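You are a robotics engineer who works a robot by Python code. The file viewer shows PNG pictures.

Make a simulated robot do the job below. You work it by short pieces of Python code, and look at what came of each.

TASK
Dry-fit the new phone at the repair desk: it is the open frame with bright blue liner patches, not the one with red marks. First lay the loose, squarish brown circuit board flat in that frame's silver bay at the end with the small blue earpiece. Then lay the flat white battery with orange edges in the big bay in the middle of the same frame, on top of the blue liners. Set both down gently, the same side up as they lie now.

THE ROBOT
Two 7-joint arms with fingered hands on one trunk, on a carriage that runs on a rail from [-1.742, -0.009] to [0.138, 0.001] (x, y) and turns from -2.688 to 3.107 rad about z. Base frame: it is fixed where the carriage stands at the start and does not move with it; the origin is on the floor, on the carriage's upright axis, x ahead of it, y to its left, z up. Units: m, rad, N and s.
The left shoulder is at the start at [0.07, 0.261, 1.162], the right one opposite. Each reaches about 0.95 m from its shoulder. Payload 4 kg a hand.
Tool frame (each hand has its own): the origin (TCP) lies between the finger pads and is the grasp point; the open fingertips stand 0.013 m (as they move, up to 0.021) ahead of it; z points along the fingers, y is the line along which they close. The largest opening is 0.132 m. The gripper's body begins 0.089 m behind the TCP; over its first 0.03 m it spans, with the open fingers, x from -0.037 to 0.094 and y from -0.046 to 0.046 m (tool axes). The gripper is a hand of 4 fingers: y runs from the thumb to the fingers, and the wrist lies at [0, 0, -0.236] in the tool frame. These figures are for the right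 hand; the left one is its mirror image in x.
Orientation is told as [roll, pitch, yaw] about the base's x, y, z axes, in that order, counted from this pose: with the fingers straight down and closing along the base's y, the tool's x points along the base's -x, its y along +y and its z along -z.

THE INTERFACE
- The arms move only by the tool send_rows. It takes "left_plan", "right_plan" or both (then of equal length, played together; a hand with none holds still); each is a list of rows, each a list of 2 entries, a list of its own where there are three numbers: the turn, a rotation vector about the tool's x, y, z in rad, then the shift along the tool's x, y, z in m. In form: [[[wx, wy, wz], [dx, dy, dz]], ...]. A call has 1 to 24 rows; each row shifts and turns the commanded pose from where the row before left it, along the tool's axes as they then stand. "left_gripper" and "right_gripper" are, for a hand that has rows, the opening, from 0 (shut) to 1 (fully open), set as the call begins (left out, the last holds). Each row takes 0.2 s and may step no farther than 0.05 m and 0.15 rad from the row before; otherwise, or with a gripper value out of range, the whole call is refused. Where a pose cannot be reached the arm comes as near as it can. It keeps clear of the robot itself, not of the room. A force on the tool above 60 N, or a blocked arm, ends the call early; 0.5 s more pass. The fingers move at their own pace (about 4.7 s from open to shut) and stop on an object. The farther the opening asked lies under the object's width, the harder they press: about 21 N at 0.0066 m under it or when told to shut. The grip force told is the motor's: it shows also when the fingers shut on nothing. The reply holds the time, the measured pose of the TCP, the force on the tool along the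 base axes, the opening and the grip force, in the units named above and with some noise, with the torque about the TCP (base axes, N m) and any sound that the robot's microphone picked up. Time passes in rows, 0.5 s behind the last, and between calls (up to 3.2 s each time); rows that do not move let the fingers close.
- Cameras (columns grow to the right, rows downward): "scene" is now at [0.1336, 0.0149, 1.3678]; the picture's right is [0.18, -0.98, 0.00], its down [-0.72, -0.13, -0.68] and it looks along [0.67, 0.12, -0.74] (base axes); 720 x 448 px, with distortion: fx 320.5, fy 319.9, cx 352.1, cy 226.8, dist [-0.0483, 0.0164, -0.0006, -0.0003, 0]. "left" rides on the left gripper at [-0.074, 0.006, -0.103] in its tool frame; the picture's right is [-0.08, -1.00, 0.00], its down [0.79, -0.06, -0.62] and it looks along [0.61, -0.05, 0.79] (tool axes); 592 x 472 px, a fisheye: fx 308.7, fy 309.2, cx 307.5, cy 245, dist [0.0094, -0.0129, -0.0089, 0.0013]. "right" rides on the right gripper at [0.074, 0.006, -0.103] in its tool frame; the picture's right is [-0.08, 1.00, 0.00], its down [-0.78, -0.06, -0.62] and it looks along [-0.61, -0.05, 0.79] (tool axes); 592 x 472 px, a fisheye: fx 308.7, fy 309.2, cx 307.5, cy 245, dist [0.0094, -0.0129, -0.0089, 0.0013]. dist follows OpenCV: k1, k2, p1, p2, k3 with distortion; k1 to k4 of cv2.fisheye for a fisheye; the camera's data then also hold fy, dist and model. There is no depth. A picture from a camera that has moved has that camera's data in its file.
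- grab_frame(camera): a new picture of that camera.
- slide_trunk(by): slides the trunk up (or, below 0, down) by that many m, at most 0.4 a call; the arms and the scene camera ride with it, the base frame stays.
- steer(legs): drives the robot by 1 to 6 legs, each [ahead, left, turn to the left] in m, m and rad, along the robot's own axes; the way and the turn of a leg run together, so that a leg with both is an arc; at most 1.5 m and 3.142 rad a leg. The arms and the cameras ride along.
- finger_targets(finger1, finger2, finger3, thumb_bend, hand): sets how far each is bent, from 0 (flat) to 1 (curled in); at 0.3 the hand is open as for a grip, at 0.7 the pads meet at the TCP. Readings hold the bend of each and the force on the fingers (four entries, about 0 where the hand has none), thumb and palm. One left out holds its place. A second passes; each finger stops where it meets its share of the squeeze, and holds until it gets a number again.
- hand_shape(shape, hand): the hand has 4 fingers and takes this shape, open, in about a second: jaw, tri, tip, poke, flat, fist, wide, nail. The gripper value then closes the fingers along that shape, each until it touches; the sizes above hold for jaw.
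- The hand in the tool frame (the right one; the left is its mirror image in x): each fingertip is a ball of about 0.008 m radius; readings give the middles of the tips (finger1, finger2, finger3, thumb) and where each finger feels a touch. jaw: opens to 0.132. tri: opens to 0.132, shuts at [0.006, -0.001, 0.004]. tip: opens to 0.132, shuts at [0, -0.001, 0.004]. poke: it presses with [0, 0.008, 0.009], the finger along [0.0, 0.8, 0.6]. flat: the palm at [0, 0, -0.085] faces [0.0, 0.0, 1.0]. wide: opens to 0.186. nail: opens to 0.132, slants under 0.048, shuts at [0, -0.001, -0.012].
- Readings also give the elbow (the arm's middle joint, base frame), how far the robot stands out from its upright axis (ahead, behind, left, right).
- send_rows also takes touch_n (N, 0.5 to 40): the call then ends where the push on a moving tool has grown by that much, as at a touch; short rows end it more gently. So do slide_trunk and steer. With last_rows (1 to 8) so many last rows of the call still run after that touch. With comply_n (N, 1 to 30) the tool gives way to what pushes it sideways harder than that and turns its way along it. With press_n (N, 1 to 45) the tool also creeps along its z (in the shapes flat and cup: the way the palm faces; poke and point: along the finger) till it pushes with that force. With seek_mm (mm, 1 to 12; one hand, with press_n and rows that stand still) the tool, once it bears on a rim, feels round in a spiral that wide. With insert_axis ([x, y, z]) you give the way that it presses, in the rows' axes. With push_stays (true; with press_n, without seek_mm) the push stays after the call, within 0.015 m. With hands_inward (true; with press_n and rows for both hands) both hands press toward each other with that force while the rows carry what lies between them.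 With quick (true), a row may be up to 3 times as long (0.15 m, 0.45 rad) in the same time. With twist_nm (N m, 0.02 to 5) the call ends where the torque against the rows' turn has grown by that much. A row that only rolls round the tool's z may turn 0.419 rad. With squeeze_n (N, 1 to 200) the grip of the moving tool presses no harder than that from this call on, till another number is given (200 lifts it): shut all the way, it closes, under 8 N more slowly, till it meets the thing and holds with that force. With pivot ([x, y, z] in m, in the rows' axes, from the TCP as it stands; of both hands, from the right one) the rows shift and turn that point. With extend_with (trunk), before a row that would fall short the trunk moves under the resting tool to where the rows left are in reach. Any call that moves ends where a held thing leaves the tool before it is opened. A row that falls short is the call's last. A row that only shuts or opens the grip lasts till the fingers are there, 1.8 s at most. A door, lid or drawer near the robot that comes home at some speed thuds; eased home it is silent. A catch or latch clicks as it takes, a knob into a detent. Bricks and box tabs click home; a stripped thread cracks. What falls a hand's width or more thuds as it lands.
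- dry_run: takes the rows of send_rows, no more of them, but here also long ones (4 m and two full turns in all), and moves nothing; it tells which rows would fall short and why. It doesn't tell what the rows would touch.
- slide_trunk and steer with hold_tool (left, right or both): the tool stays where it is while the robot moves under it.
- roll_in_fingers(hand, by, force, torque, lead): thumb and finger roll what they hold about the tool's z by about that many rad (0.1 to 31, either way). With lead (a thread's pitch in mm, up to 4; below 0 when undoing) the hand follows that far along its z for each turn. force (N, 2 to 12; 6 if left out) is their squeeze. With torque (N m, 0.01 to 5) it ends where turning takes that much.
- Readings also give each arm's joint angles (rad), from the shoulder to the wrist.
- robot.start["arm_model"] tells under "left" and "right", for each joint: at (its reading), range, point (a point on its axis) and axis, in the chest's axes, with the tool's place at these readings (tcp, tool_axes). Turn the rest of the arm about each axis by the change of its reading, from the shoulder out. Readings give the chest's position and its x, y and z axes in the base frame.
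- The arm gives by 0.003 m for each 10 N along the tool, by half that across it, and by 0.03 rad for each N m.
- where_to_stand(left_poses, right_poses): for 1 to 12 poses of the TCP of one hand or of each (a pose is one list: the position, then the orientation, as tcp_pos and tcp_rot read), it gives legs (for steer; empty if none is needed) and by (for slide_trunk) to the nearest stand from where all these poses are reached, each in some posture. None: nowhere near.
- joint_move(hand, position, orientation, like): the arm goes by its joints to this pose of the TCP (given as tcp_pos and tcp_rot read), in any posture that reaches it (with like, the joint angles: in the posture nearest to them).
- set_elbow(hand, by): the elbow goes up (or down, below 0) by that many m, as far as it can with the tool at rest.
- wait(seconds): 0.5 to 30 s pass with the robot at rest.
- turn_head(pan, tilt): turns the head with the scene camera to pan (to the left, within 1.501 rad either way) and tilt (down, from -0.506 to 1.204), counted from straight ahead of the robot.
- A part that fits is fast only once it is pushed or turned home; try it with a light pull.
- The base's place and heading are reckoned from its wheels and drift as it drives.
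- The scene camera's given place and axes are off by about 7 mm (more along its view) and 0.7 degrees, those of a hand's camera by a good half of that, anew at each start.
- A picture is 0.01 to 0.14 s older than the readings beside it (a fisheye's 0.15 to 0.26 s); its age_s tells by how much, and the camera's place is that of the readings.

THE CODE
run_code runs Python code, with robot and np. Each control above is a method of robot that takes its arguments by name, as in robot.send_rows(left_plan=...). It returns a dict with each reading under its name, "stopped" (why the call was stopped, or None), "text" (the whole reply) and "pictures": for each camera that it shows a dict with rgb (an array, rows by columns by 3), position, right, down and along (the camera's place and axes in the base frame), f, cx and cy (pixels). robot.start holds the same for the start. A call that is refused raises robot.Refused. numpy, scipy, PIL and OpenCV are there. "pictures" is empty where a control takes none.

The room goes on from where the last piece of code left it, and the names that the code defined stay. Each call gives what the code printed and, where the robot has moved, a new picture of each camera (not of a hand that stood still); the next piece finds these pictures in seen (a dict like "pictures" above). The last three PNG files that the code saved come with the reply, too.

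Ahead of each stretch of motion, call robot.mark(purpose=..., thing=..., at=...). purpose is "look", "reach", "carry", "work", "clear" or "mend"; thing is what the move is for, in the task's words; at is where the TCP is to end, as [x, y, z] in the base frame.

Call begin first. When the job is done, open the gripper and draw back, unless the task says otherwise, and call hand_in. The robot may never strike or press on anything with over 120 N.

Request:
begin()

```text
The code runs in /workdir/runs/start0.
t: 0.0
left_tcp_pos: [0.3578, 0.4038, 1.093]
left_tcp_rot: [-0.001, 0.001, 0.0]
left_wrist_force: [0.4, 0.3, 0.1]
left_ft_torque: [0.0, -0.02, 0.0]
left_gripper_width: 0.1317
left_grip_force: 0.0
left_shape: jaw
left_bend: [0.3, 0.3, 0.3, 0.3]
left_finger forces: [0.0, 0.1, 0.0, 0.0, 0.1, 0.0]
left_fingertips: [[-0.0237, 0.0747, 0.0047], [0.0002, 0.0738, 0.0058], [0.0224, 0.0743, 0.0052], [0.0005, -0.0759, 0.0041]]
left_joint angles: [0.038, 1.948, 0.218, 2.075, -1.119, 1.6, -1.025]
left_elbow: [0.0948, 0.6054, 1.3053]
right_tcp_pos: [0.5562, 0.0571, 1.0756]
right_tcp_rot: [0.0, 0.001, 0.0]
right_wrist_force: [0.3, 0.2, -0.1]
right_ft_torque: [-0.03, -0.01, -0.01]
right_gripper_width: 0.1318
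right_grip_force: 0.0
right_shape: jaw
right_bend: [0.3, 0.3, 0.3, 0.3]
right_finger forces: [0.1, 0.0, 0.0, 0.0, 0.1, 0.1]
right_fingertips: [[0.0234, 0.0738, 0.0053], [-0.0001, 0.0743, 0.005], [-0.0234, 0.0741, 0.0051], [0.0005, -0.0757, 0.0041]]
right_joint angles: [1.614, 0.031, -1.199, 1.532, 1.602, -1.946, -0.056]
right_elbow: [0.4437, -0.2409, 1.191]
trunk travel left (down, up): [-0.64, 0.3]
robot x, y, heading: [-0.0011, -0.0005, -0.001]
stands out: [0.595, 1.953, 0.687, 0.329]
chest position: [0.0008, 0.0003, 1.1628]
chest axes: [[1.0, 0.0, 0.0], [0.0, 1.0, 0.0], [0.0, 0.0, 1.0]]
head pan, tilt: [0.176, 0.826]
at 0 s; pictures: scene, right, left
```

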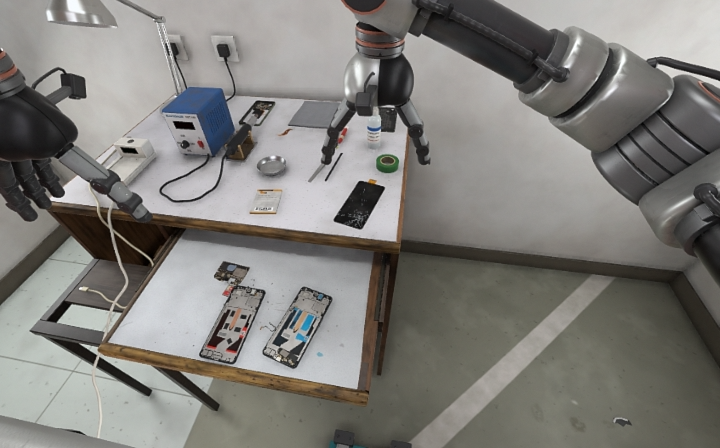

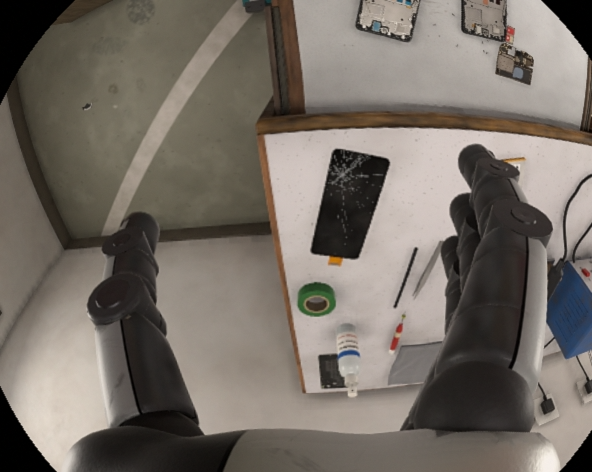

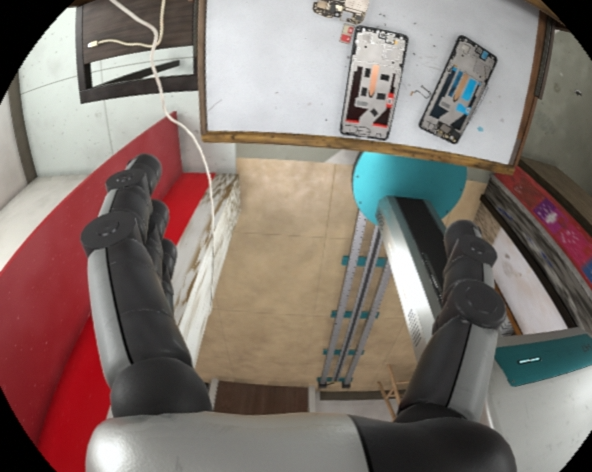

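```python
import numpy as np, cv2
from PIL import Image
S=robot.start
print(S.keys())
for k,p in S['pictures'].items():
    print(k,{a:(b if a!='rgb' else b.shape) for a,b in p.items()})
print(S['arm_model'])
def crop(p,box,s,name):
    im=Image.fromarray(p['rgb']).crop(box)
    im=im.resize((im.width*s,im.height*s),Image.BICUBIC); im.save(name)
P0=S['pictures']
crop(P0['scene'],(180,170,400,390),5,'a.png')
crop(P0['right'],(340,0,592,200),5,'b.png')
crop(P0['left'],(290,0,540,180),5,'c.png')
```

```text
dict_keys(['stopped', 'text', 't', 'left_tcp_pos', 'left_tcp_rot', 'left_wrist_force', 'left_ft_torque', 'left_gripper_width', 'left_grip_force', 'left_shape', 'left_bend', 'left_finger forces', 'left_fingertips', 'left_joint angles', 'left_elbow', 'right_tcp_pos', 'right_tcp_rot', 'right_wrist_force', 'right_ft_torque', 'right_gripper_width', 'right_grip_force', 'right_shape', 'right_bend', 'right_finger forces', 'right_fingertips', 'right_joint angles', 'right_elbow', 'trunk travel left (down, up)', 'robot x, y, heading', 'stands out', 'chest position', 'chest axes', 'head pan, tilt', 'pictures', 'arm_model'])
scene {'position': array([0.1336, 0.0149, 1.3678]), 'right': array([ 0.1755, -0.9845,  0.    ]), 'down': array([-0.7237, -0.1291, -0.6779]), 'along': array([ 0.6674,  0.119 , -0.7352]), 'f': 320.5, 'cx': 352.1, 'cy': 226.8, 'fy': 319.9, 'dist': array([-0.0483,  0.0164, -0.0006, -0.0003,  0.    ]), 'model': 'radial', 'age_s': 0.104, 'rgb': (448, 720, 3)}
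right {'position': array([0.4805, 0.0629, 1.1786]), 'right': array([7.620e-02, 9.971e-01, 5.000e-04]), 'down': array([ 0.7846, -0.0603,  0.6171]), 'along': array([ 0.6154, -0.0466, -0.7869]), 'f': 308.7, 'cx': 307.5, 'cy': 245.0, 'fy': 309.2, 'dist': array([ 0.0094, -0.0129, -0.0089,  0.0013]), 'model': 'fisheye', 'age_s': 0.251, 'rgb': (472, 592, 3)}
left {'position': array([0.4316, 0.4094, 1.1963]), 'right': array([ 7.75e-02, -9.97e-01, -4.00e-04]), 'down': array([-0.7843, -0.0613,  0.6174]), 'along': array([-0.6155, -0.0476, -0.7867]), 'f': 308.7, 'cx': 307.5, 'cy': 245.0, 'fy': 309.2, 'dist': array([ 0.0094, -0.0129, -0.0089,  0.0013]), 'model': 'fisheye', 'age_s': 0.237, 'rgb': (472, 592, 3)}
{'left': {'at': [0.03752, 1.94691, 0.21729, 2.07572, -1.11945, 1.60064, -1.02503], 'range': [[-1.15192, 2.96706], [-0.40143, 2.56563], [-2.56563, 2.56563], [0.03491, 2.51327], [-2.86234, 2.86234], [-2.00713, 2.00713], [-3.00197, 3.00197]], 'point': [[0.07, 0.1879, 0.0], [0.07, 0.261, 0.0], [0.0685, 0.365, 0.041], [0.0952, 0.6051, 0.1442], [0.1998, 0.5745, 0.161], [0.3581, 0.4025, 0.1678], [0.3581, 0.4025, 0.1128]], 'axis': [[0.0, -1.0, 0.0], [0.9993, 0.0, 0.0376], [0.0138, -0.9301, -0.3671], [0.2496, 0.3587, -0.8994], [-0.8541, 0.5192, -0.0299], [0.5195, 0.8545, 0.0], [-0.0001, 0.0001, 1.0]], 'slides': [False, False, False, False, False, False, False], 'tcp': [0.3581, 0.4025, -0.0686], 'tool_axes': [[-1.0, 0.0004, -0.0001], [0.0004, 1.0, -0.0001], [0.0001, -0.0001, -1.0]]}, 'right': {'at': [1.61478, 0.03124, -1.19852, 1.53257, 1.60308, -1.94552, -0.0555], 'range': [[-1.15192, 2.96706], [-0.40143, 2.56563], [-2.56563, 2.56563], [0.03491, 2.51327], [-2.86234, 2.86234], [-2.00713, 2.00713], [-3.00197, 3.00197]], 'point': [[0.07, -0.1879, 0.0], [0.07, -0.261, 0.0], [0.1816, -0.2645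, 0.0049], [0.4425, -0.2435, 0.0278], [0.4791, -0.1473, 0.0675], [0.5552, 0.0579, 0.1497], [0.5552, 0.0579, 0.0947]], 'axis': [[0.0, -1.0, 0.0], [0.044, 0.0, -0.999], [0.9985, -0.0312, 0.044], [-0.0523, -0.3635, 0.9301], [0.0511, 0.9292, 0.3661], [0.9985, -0.0549, 0.0], [0.0, 0.0001, -1.0]], 'slides': [False, False, False, False, False, False, False], 'tcp': [0.5553, 0.0579, -0.0866], 'tool_axes': [[-1.0, -0.0005, 0.0], [-0.0005, 1.0, 0.0001], [0.0, 0.0001, -1.0]]}}
at 0 s; pictures: a.png, b.png, c.png
```

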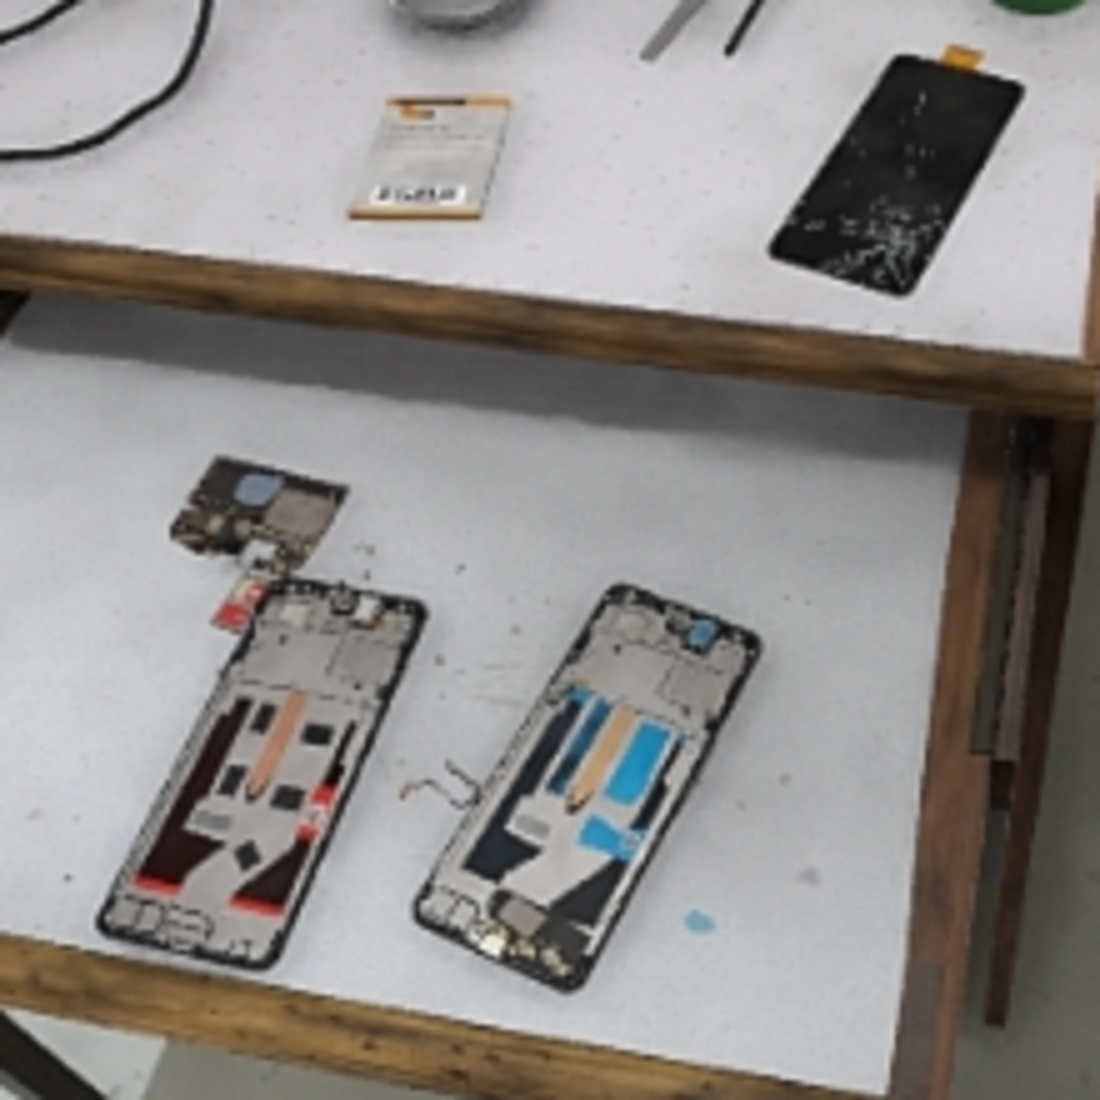

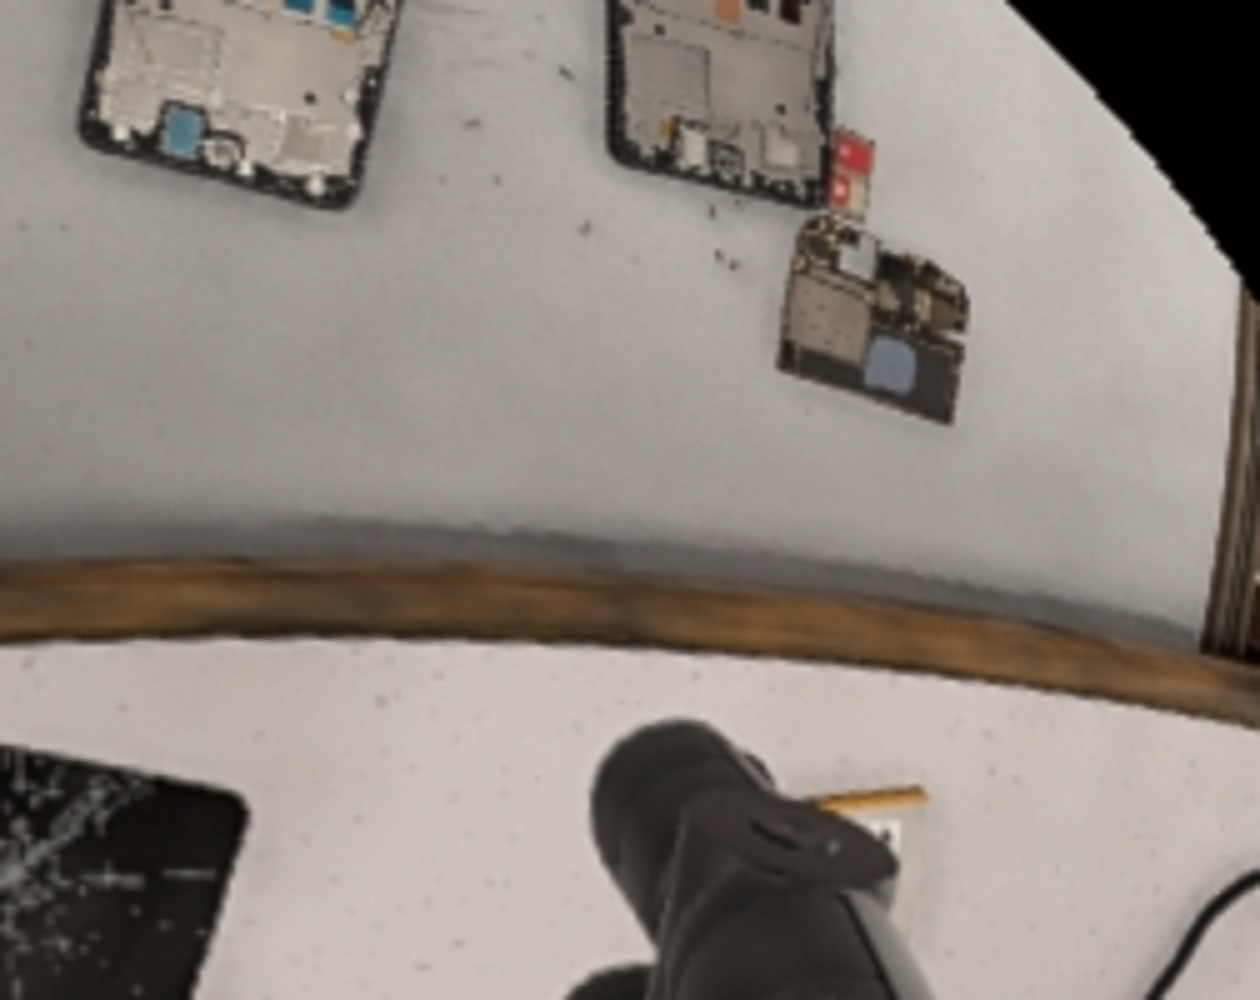

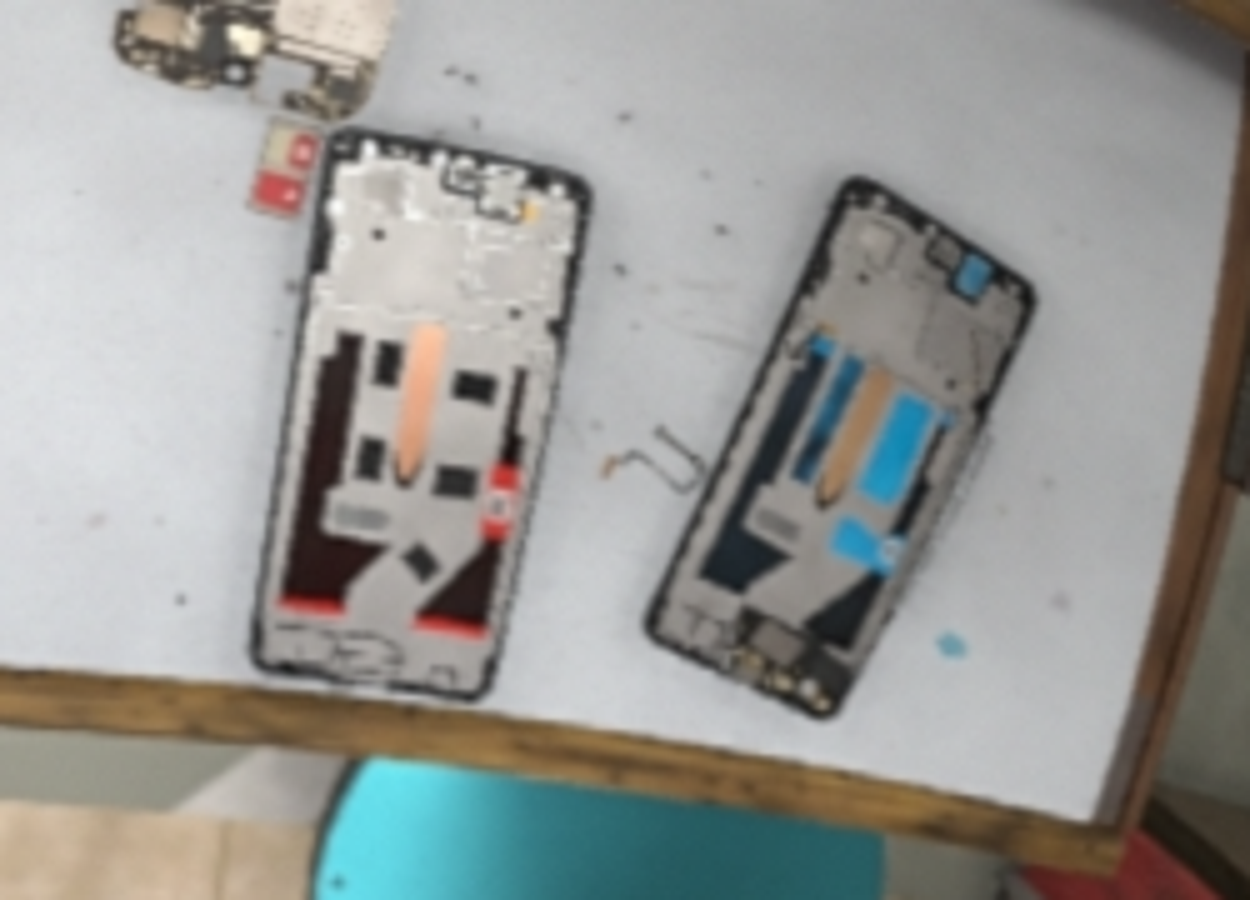

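```python
from scipy.spatial.transform import Rotation as Rot
from scipy.optimize import least_squares
def Kmat(p): return np.array([[p['f'],0,p['cx']],[0,p['fy'],p['cy']],[0,0,1.]])
def Rc(p): return np.array([p['right'],p['down'],p['along']]).T
def ray(p,u,v):
    pt=np.array([[[u,v]]],float)
    if p['model']=='fisheye': n=cv2.fisheye.undistortPoints(pt,Kmat(p),np.array(p['dist'],float))
    else: n=cv2.undistortPoints(pt,Kmat(p),np.array(p['dist'],float))
    d=Rc(p)@np.array([n[0,0,0],n[0,0,1],1]); return np.array(p['position'],float),d/np.linalg.norm(d)
def proj(p,X):
    X=np.atleast_2d(X); c=(X-p['position'])@Rc(p)
    if p['model']=='fisheye':
        r=np.hypot(c[:,0],c[:,1]); th=np.arctan2(r,c[:,2]); k=p['dist']
        td=th*(1+k[0]*th**2+k[1]*th**4+k[2]*th**6+k[3]*th**8)
        s=td/np.maximum(r,1e-12); x=c[:,0]*s;y=c[:,1]*s
    else:
        a=c[:,0]/c[:,2];b=c[:,1]/c[:,2];r2=a*a+b*b;k1,k2,p1,p2,k3=p['dist']
        q=1+k1*r2+k2*r2**2+k3*r2**3
        x=a*q+2*p1*a*b+p2*(r2+2*a*a);y=b*q+p1*(r2+2*b*b)+2*p2*a*b
    return np.c_[x*p['f']+p['cx'],y*p['fy']+p['cy']]
def tri(obs):
    A=np.zeros((3,3));b=np.zeros(3);rs=[ray(*o) for o in obs]
    for o,d in rs:
        M=np.eye(3)-np.outer(d,d);A+=M;b+=M@o
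    X=np.linalg.solve(A,b)
    return X,[round(float(np.linalg.norm(np.cross(X-o,d))),4) for o,d in rs]
def onz(p,u,v,z):
    o,d=ray(p,u,v); return o+d*(z-o[2])/d[2]
def uncrop(box,s,x,y): return (box[0]+(x+.5)/s-.5, box[1]+(y+.5)/s-.5)
sc=lambda x,y:(P0['scene'],)+uncrop((180,170),5,x,y)
rr=lambda x,y:(P0['right'],)+uncrop((340,0),5,x,y)
ll=lambda x,y:(P0['left'],)+uncrop((290,0),5,x,y)
np.set_printoptions(precision=4,suppress=True)
F={'ear':[sc(703,633),rr(183,131),ll(973,276)],
'dotblue':[sc(614,649),rr(310,98),ll(863,278)],
'dotred':[sc(283,639),rr(781,108),ll(378,234)],
'sim':[sc(232,617),rr(853,152),ll(277,192)],
'bluespot':[sc(699,921),ll(951,645)],
'pad':[sc(257,489),rr(890,365)],
'bcorner1':[sc(349,487),rr(778,368)],
'bcorner2':[sc(217,456),rr(952,425)],
'batt':[sc(349,216),rr(928,793)],
'tip':[sc(573,810),ll(824,505)],
}
for k,o in F.items(): print(k,*tri(o))
print('tape',tri([(P0['scene'],387,161),(P0['right'],316,301)]))
print('flex',tri([(P0['scene'],372,181),(P0['right'],335,261)]))
def ortho(p,cx,cy,z,w,h,res=0.0003,name=None,yaw=0):
    # picture up = +x (turned by yaw), left = +y
    W=int(w/res);H=int(h/res)
    uu,vv=np.meshgrid(np.arange(W),np.arange(H))
    a=(H/2-vv)*res;b=(W/2-uu)*res
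    X=np.c_[(cx+a*np.cos(yaw)-b*np.sin(yaw)).ravel(),(cy+a*np.sin(yaw)+b*np.cos(yaw)).ravel(),np.full(W*H,z)]
    m=proj(p,X).astype(np.float32)
    im=cv2.remap(p['rgb'],m[:,0].reshape(H,W),m[:,1].reshape(H,W),cv2.INTER_CUBIC)
    if name: Image.fromarray(im).save(name)
    return im
```

```text
ear [0.4655 0.1495 0.7613] [0.0076, 0.002, 0.006]
dotblue [0.4537 0.185  0.758 ] [0.0065, 0.0011, 0.0056]
dotred [0.434  0.3288 0.7581] [0.0062, 0.0017, 0.005]
sim [0.4419 0.357  0.7557] [0.006, 0.0018, 0.0048]
bluespot [0.3472 0.1214 0.7531] [0.0069, 0.0069]
pad [0.5064 0.3664 0.767 ] [0.0024, 0.0024]
bcorner1 [0.5141 0.324  0.7682] [0.0022, 0.0022]
bcorner2 [0.5209 0.3933 0.7672] [0.0027, 0.0027]
batt [0.6164 0.3477 0.8404] [0.0025, 0.0025]
tip [0.3815 0.1812 0.7554] [0.0061, 0.0061]
tape (array([0.8282, 0.0479, 0.8719]), [0.0016, 0.0016])
flex (array([0.7741, 0.0789, 0.8448]), [0.0015, 0.0015])
at 0 s; pictures: none, as the robot has not moved
```

```python
def avg_frames(cam,n=8):
    fs=[robot.grab_frame(camera=cam) for _ in range(n)]
    ps=[f['pictures'][cam] for f in fs]
    p=dict(ps[-1]); p['rgb']=np.mean([q['rgb'].astype(float) for q in ps],0).round().astype(np.uint8)
    for k in ['position','right','down','along']: p[k]=np.mean([q[k] for q in ps],0)
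    return p,fs[-1]
A0={}
for c in ['scene','right','left']:
    A0[c],f=avg_frames(c,6)
print(f['text'])
ortho(A0['scene'],0.43,0.27,0.757,0.40,0.30,0.0003,'a.png')
ortho(A0['right'],0.48,0.27,0.757,0.40,0.20,0.0003,'b.png')
ortho(A0['left'],0.40,0.27,0.757,0.40,0.30,0.0003,'c.png')
```

```text
taken
at 0 s; pictures: a.png, b.png, c.png
```

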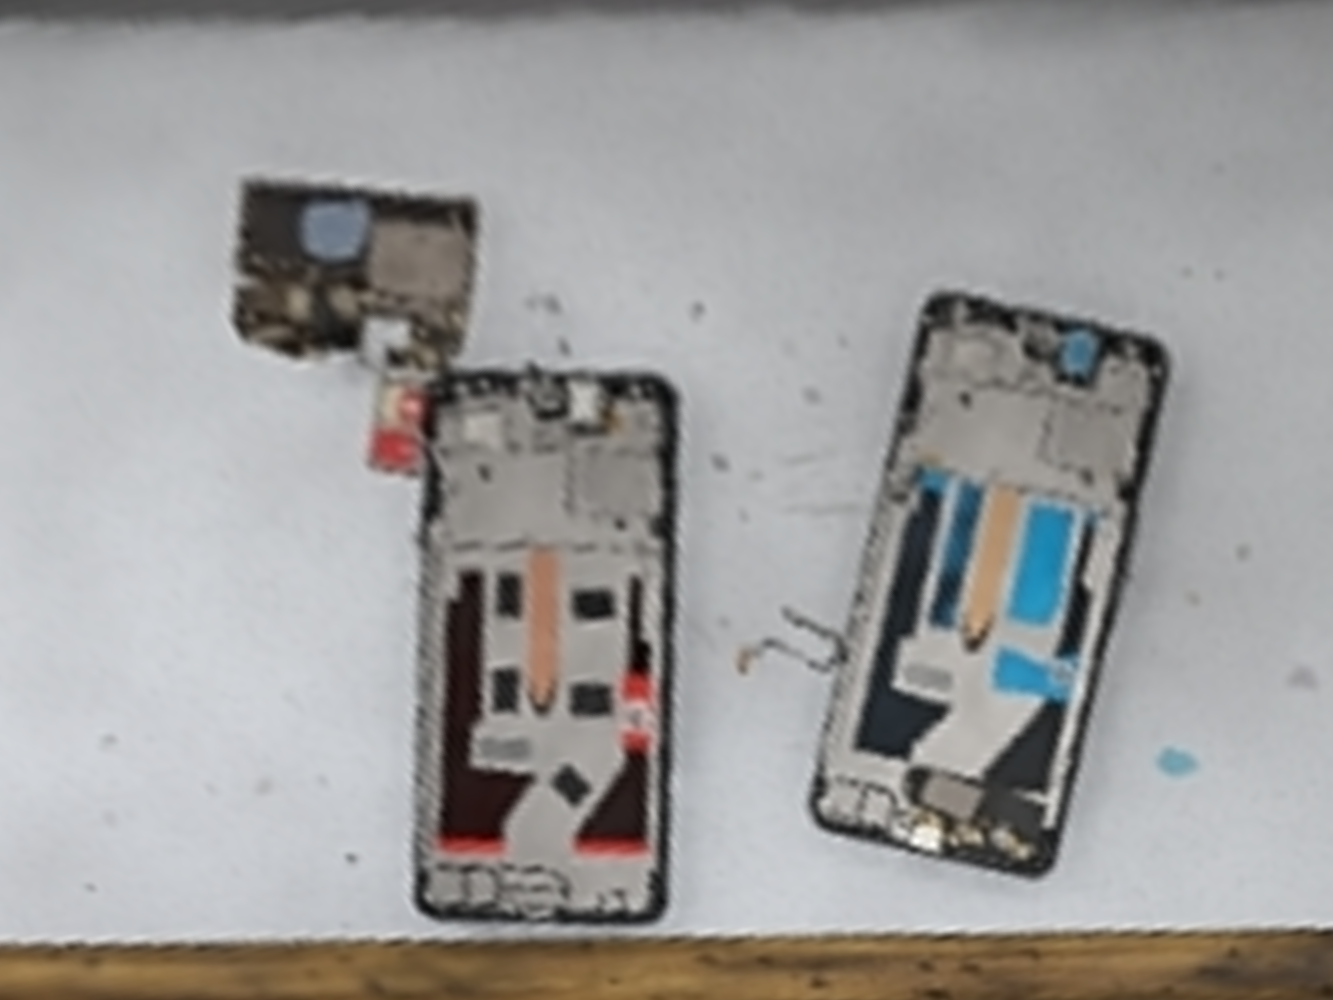

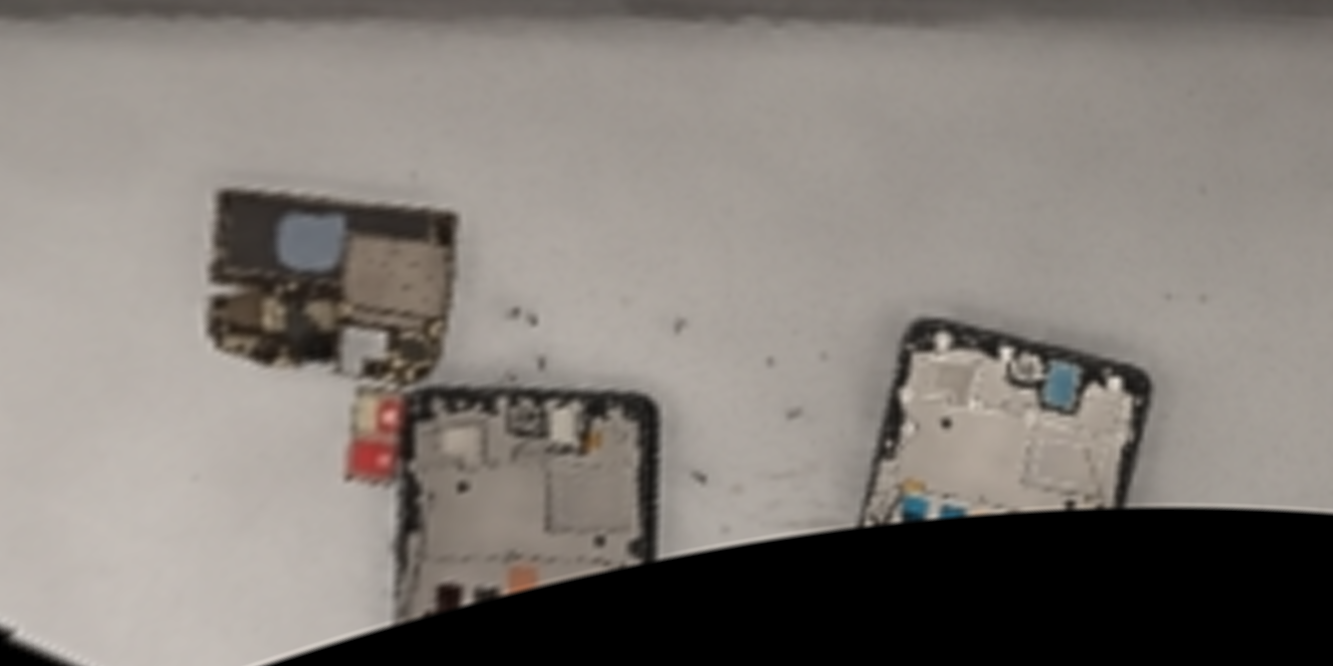

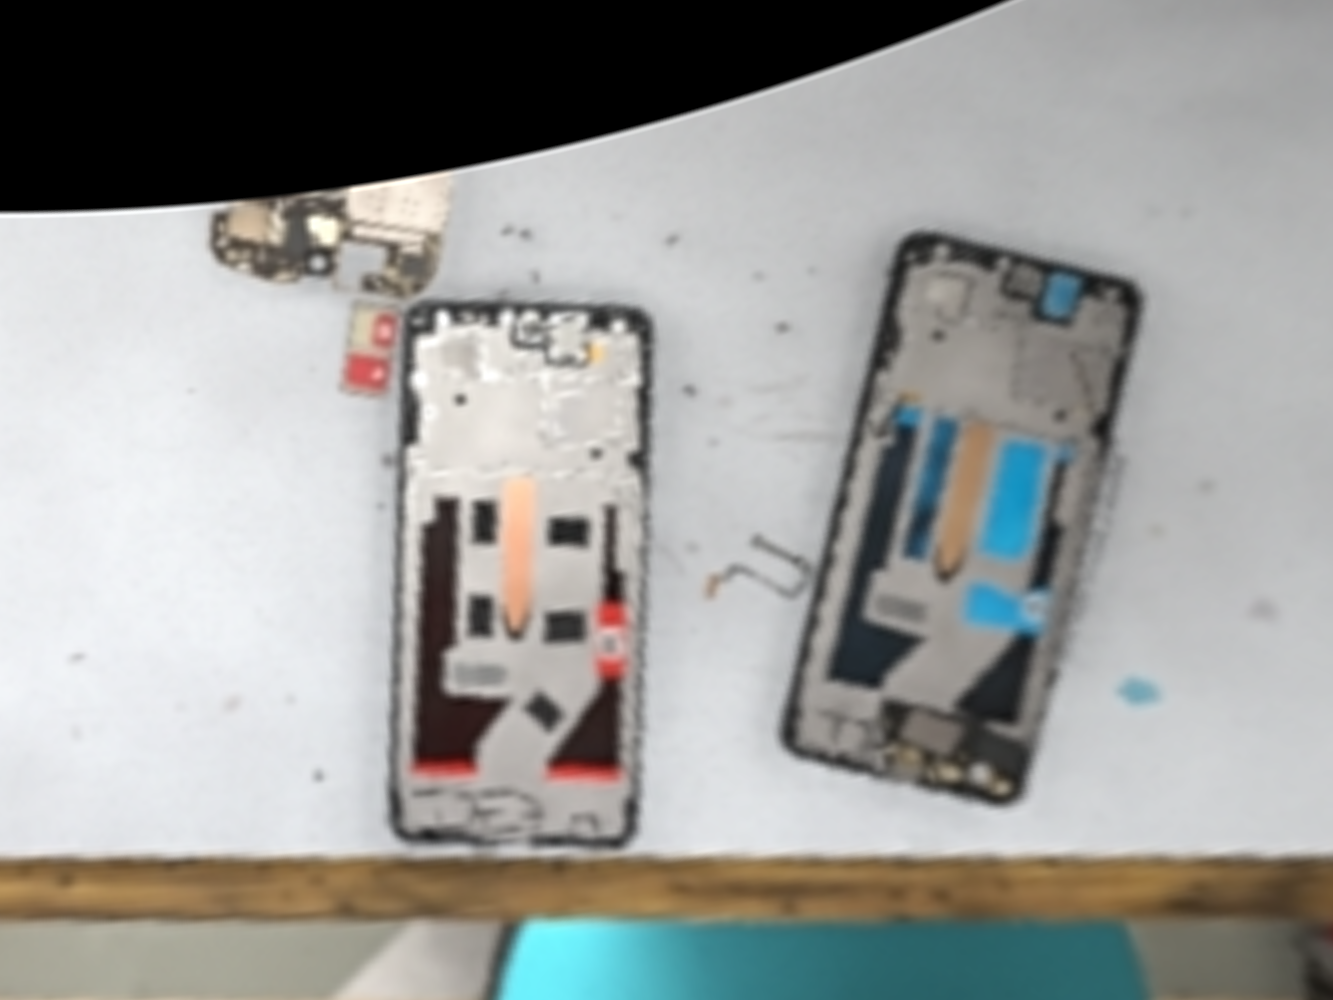

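```python
def o2w(cx,cy,z,w,h,res,u,v,yaw=0):
    W=int(w/res);H=int(h/res);a=(H/2-v)*res;b=(W/2-u)*res
    return np.array([cx+a*np.cos(yaw)-b*np.sin(yaw),cy+a*np.sin(yaw)+b*np.cos(yaw),z])
so=lambda u,v:('scene',proj(A0['scene'],o2w(0.43,0.27,0.757,0.40,0.30,0.0003,u,v))[0])
ro=lambda u,v:('right',proj(A0['right'],o2w(0.48,0.27,0.757,0.40,0.20,0.0003,u,v))[0])
lo=lambda u,v:('left',proj(A0['left'],o2w(0.40,0.27,0.757,0.40,0.30,0.0003,u,v))[0])
G={'t_spot1':[so(698,309),ro(680,325),lo(672,239)],
't_spot2':[so(812,396),ro(795,413),lo(783,327)],
't_spot3':[so(720,463),ro(699,477),lo(689,390)],
't_blue':[so(1177,762),lo(1139,691)],
't_grey':[so(1301,677),lo(1264,608)],
't_s4':[so(1244,552),lo(1206,486)],
't_s5':[so(351,858),lo(319,775)],
't_s6':[so(109,741),lo(77,657)],
'ear':[so(1079,352),ro(1062,384),lo(1061,295)],
'dotb':[so(965,400),ro(947,423),lo(938,334)],
'dotr':[so(485,472),ro(463,487),lo(460,399)],
'dotr2':[so(621,524),ro(599,541),lo(596,454)],
'dotb2':[so(1090,477),lo(1060,414)],
'sim':[so(395,450),ro(371,459),lo(367,372)],
'pad':[so(335,230),ro(311,241)],
'bc1':[so(243,180),ro(218,190)],
'bc2':[so(478,199),ro(459,213)],
'sq1':[so(593,604),lo(568,531)],
'sq2':[so(571,785),lo(545,711)],
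'tipb':[so(974,650),lo(946,580)],
'batt':[('scene',np.array(sc(349,216)[1:])),('right',np.array(rr(928,793)[1:]))],
'flex':[('scene',np.array(sc(961,58)[1:])),('right',np.array([335,261]))],
}
def adj(p,x):
    q=dict(p);R=Rc(p);q['position']=p['position']+R@x[:3];R2=R@Rot.from_rotvec(x[3:]).as_matrix()
    q['right'],q['down'],q['along']=R2.T;return q
cams=['scene','right','left'];names=list(G)
X0=np.array([tri([(A0[c],*uv) for c,uv in G[k]])[0] for k in names])
def res(x):
    C={c:adj(A0[c],x[6*i:6*i+6]) for i,c in enumerate(cams)};zt=x[18];X=x[19:].reshape(-1,3);r=[]
    for k,P in zip(names,X):
        for c,uv in G[k]: r+=list((proj(C[c],P)[0]-uv)/0.35)
        if k.startswith('t_'): r.append((P[2]-zt)/0.0003)
    for i,s in enumerate([1,.55,.55]): r+=list(x[6*i:6*i+3]/(0.005*s))+list(x[6*i+3:6*i+6]/(0.008*s))
    return np.array(r)
sol=least_squares(res,np.r_[np.zeros(18),0.755,X0.ravel()])
print(sol.cost,sol.x[:18].reshape(3,6),sol.x[18])
for k,P in zip(names,sol.x[19:].reshape(-1,3)): print(k,P)
OFF={c:sol.x[6*i:6*i+6] for i,c in enumerate(cams)}
B0={c:adj(A0[c],OFF[c]) for c in cams}
zd=sol.x[19:].reshape(-1,3)[-1,2]
ortho(B0['scene'],0.66,0.30,zd,0.36,0.27,0.0003,'a.png')
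ortho(B0['right'],0.66,0.30,zd,0.36,0.27,0.0003,'b.png')
```

```text
9.201835971887123 [[-0.0024  0.0047 -0.0016 -0.0015 -0.003   0.0114]
 [ 0.0007 -0.0019  0.0023  0.003   0.0004 -0.0016]
 [ 0.0013  0.0012 -0.0037  0.0011  0.0039  0.0004]] 0.7571310696656602
t_spot1 [0.481  0.2648 0.7572]
t_spot2 [0.4546 0.2308 0.7571]
t_spot3 [0.4355 0.2592 0.7571]
t_blue [0.3445 0.1226 0.7571]
t_grey [0.3696 0.085  0.7572]
t_s4 [0.4068 0.1022 0.7571]
t_s5 [0.3185 0.3712 0.7571]
t_s6 [0.3542 0.4443 0.7571]
ear [0.4638 0.1499 0.763 ]
dotb [0.4521 0.1848 0.7591]
dotr [0.4326 0.3289 0.7583]
dotr2 [0.4164 0.288  0.7591]
dotb2 [0.4286 0.1478 0.7591]
sim [0.4406 0.3569 0.757 ]
pad [0.5056 0.3736 0.7585]
bc1 [0.5206 0.401  0.7588]
bc2 [0.5139 0.3299 0.7586]
sq1 [0.3928 0.2965 0.7593]
sq2 [0.3386 0.3034 0.7596]
tipb [0.3781 0.1825 0.7591]
batt [0.6179 0.3549 0.8322]
flex [0.784  0.082  0.8278]
at 0 s; pictures: a.png, b.png
```

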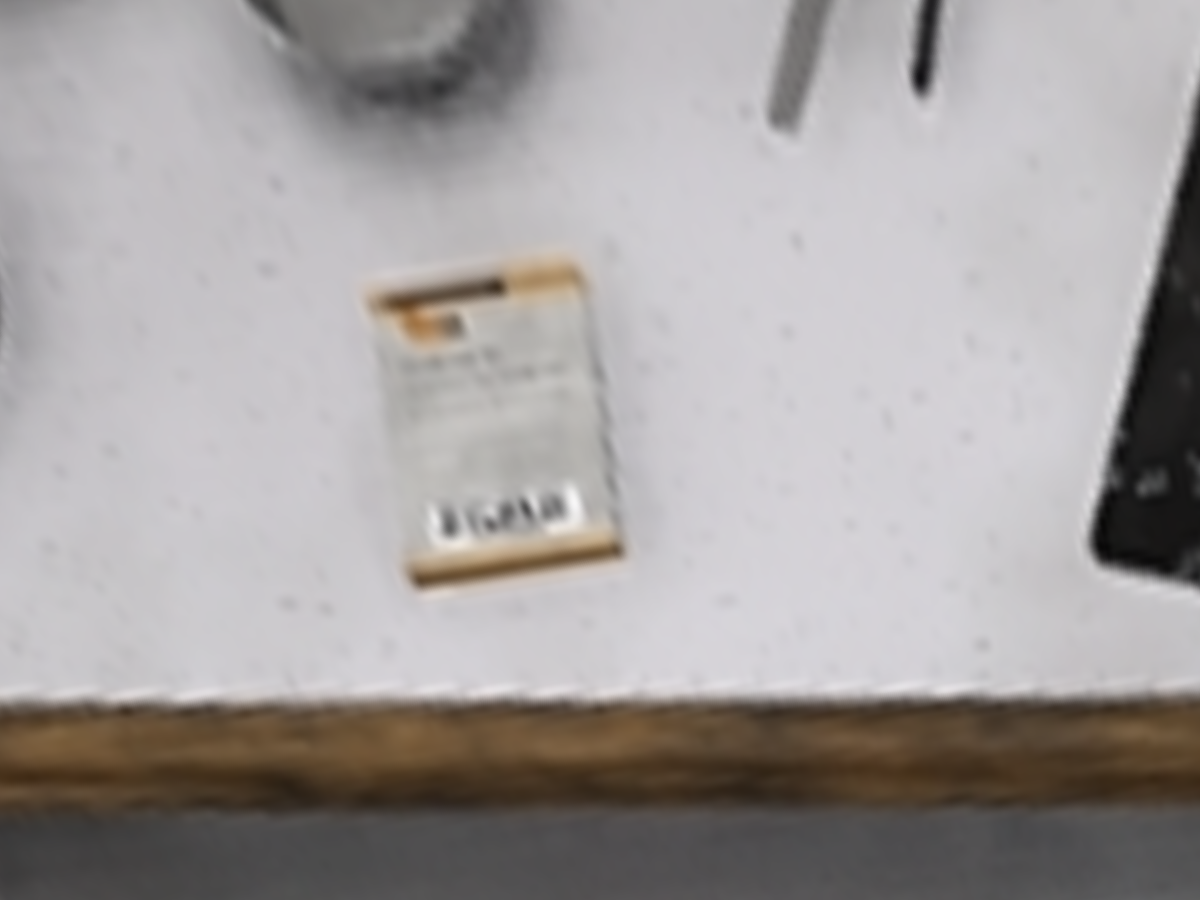

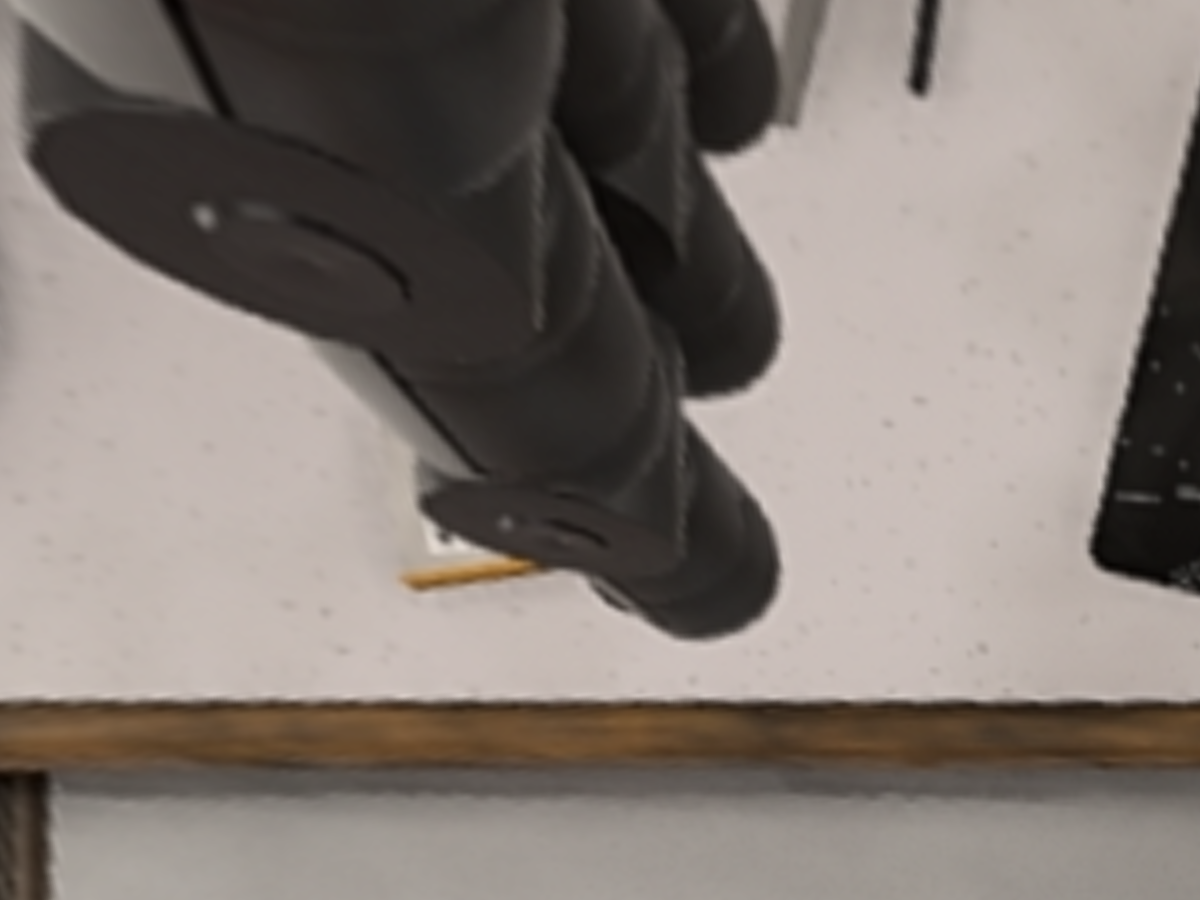

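```python
R0=np.diag([-1.,1,-1])
def Rt(rpy): return Rot.from_euler('xyz',rpy).as_matrix()@R0
def rows_from(poses):
    rows=[]
    for (p0,Ra),(p1,Rb) in zip(poses[:-1],poses[1:]):
        rows.append([Rot.from_matrix(Ra.T@Rb).as_rotvec().tolist(),(Ra.T@(np.array(p1)-np.array(p0))).tolist()])
    return rows
def bez(pts,t):
    P=[np.array(p,float) for p in pts]
    while len(P)>1: P=[a*(1-t)+b*t for a,b in zip(P[:-1],P[1:])]
    return P[0]
def path(pts,rots,n,ease=True):
    ts=np.linspace(0,1,n+1)
    if ease: ts=0.35*ts+0.65*(0.5-0.5*np.cos(np.pi*ts))
    return rows_from([(bez(pts,t),Rt(bez(rots,t))) for t in ts])
def mx(rows): return max(np.linalg.norm(r[0]) for r in rows),max(np.linalg.norm(r[1]) for r in rows)
d=np.radians
p0=np.array(S['left_tcp_pos'])
def Y(a): return Rt([0,0,d(a)])
base=[(p0,Y(0)),([0.49,0.368,0.83],Y(84)),([0.49,0.368,0.76],Y(84)),([0.49,0.368,0.80],Y(84))]
for nm,ex in {'same':[([0.447,0.165,0.80],Y(78)),([0.447,0.165,0.765],Y(78))],
 'minus':[([0.44,0.27,0.82],Y(-9)),([0.447,0.165,0.80],Y(-102)),([0.447,0.165,0.765],Y(-102))],
 'plus':[([0.44,0.27,0.82],Y(171)),([0.447,0.165,0.80],Y(258)),([0.447,0.165,0.765],Y(258))],
 'batt':[([0.447,0.165,0.80],Y(78)),([0.52,0.27,0.88],Y(40)),([0.667,0.33,0.88],Y(8)),([0.667,0.33,0.83],Y(8)),([0.667,0.33,0.88],Y(8)),([0.5,0.25,0.88],Y(0)),([0.38,0.18,0.77],Y(-12))]}.items():
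    print(nm,robot.dry_run(left_plan=rows_from(base+ex))['text'])
ims=[ortho(B0[c],0.49,0.368,0.7587,0.10,0.09,0.0002,yaw=d(-5.4)) for c in cams]
ims2=[ortho(B0[c],0.447,0.166,0.761,0.10,0.09,0.0002,yaw=d(-12)) for c in cams]
Image.fromarray(np.vstack([np.hstack(ims),np.hstack(ims2)])).save('a.png')
```

```text
same left hand would fall short: row 4, 5 (row 4: joint 1, 2 at its end (1 is at the shoulder); short by 0.063 m and 0.035 rad; another posture of the arm reaches the last pose; with extend_with the robot looks for a place from which the rows are in reach)
left fingertips at the last pose, as now bent (base frame): [[0.38, 0.201, 0.761], [0.375, 0.179, 0.761], [0.37, 0.157, 0.761], [0.522, 0.148, 0.762]]
minus left hand would fall short: row 5, 6 (row 5: joint 1, 2 at its end (1 is at the shoulder); short by 0.047 m and 0.698 rad; another posture of the arm reaches the last pose; with extend_with the robot looks for a place from which the rows are in reach)
left fingertips at the last pose, as now bent (base frame): [[0.515, 0.126, 0.761], [0.52, 0.148, 0.761], [0.524, 0.171, 0.761], [0.373, 0.179, 0.762]]
plus left hand would fall short: row 5, 6 (row 5: joint 2, 7 at its end (1 is at the shoulder); short by 0.07 m and 0.977 rad; another posture of the arm reaches the last pose; with extend_with the robot looks for a place from which the rows are in reach)
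left fingertips at the last pose, as now bent (base frame): [[0.515, 0.126, 0.761], [0.52, 0.148, 0.761], [0.524, 0.171, 0.761], [0.373, 0.179, 0.762]]
batt left hand would fall short: row 4, 5, 6, 7, 8, 10 (row 4: joint 1, 2 at its end (1 is at the shoulder); short by 0.063 m and 0.035 rad; another posture of the arm reaches the last pose; with extend_with the robot looks for a place from which the rows are in reach)
left fingertips at the last pose, as now bent (base frame): [[0.418, 0.246, 0.766], [0.396, 0.251, 0.766], [0.373, 0.256, 0.766], [0.364, 0.104, 0.767]]
at 0 s; pictures: scene, a.png
```

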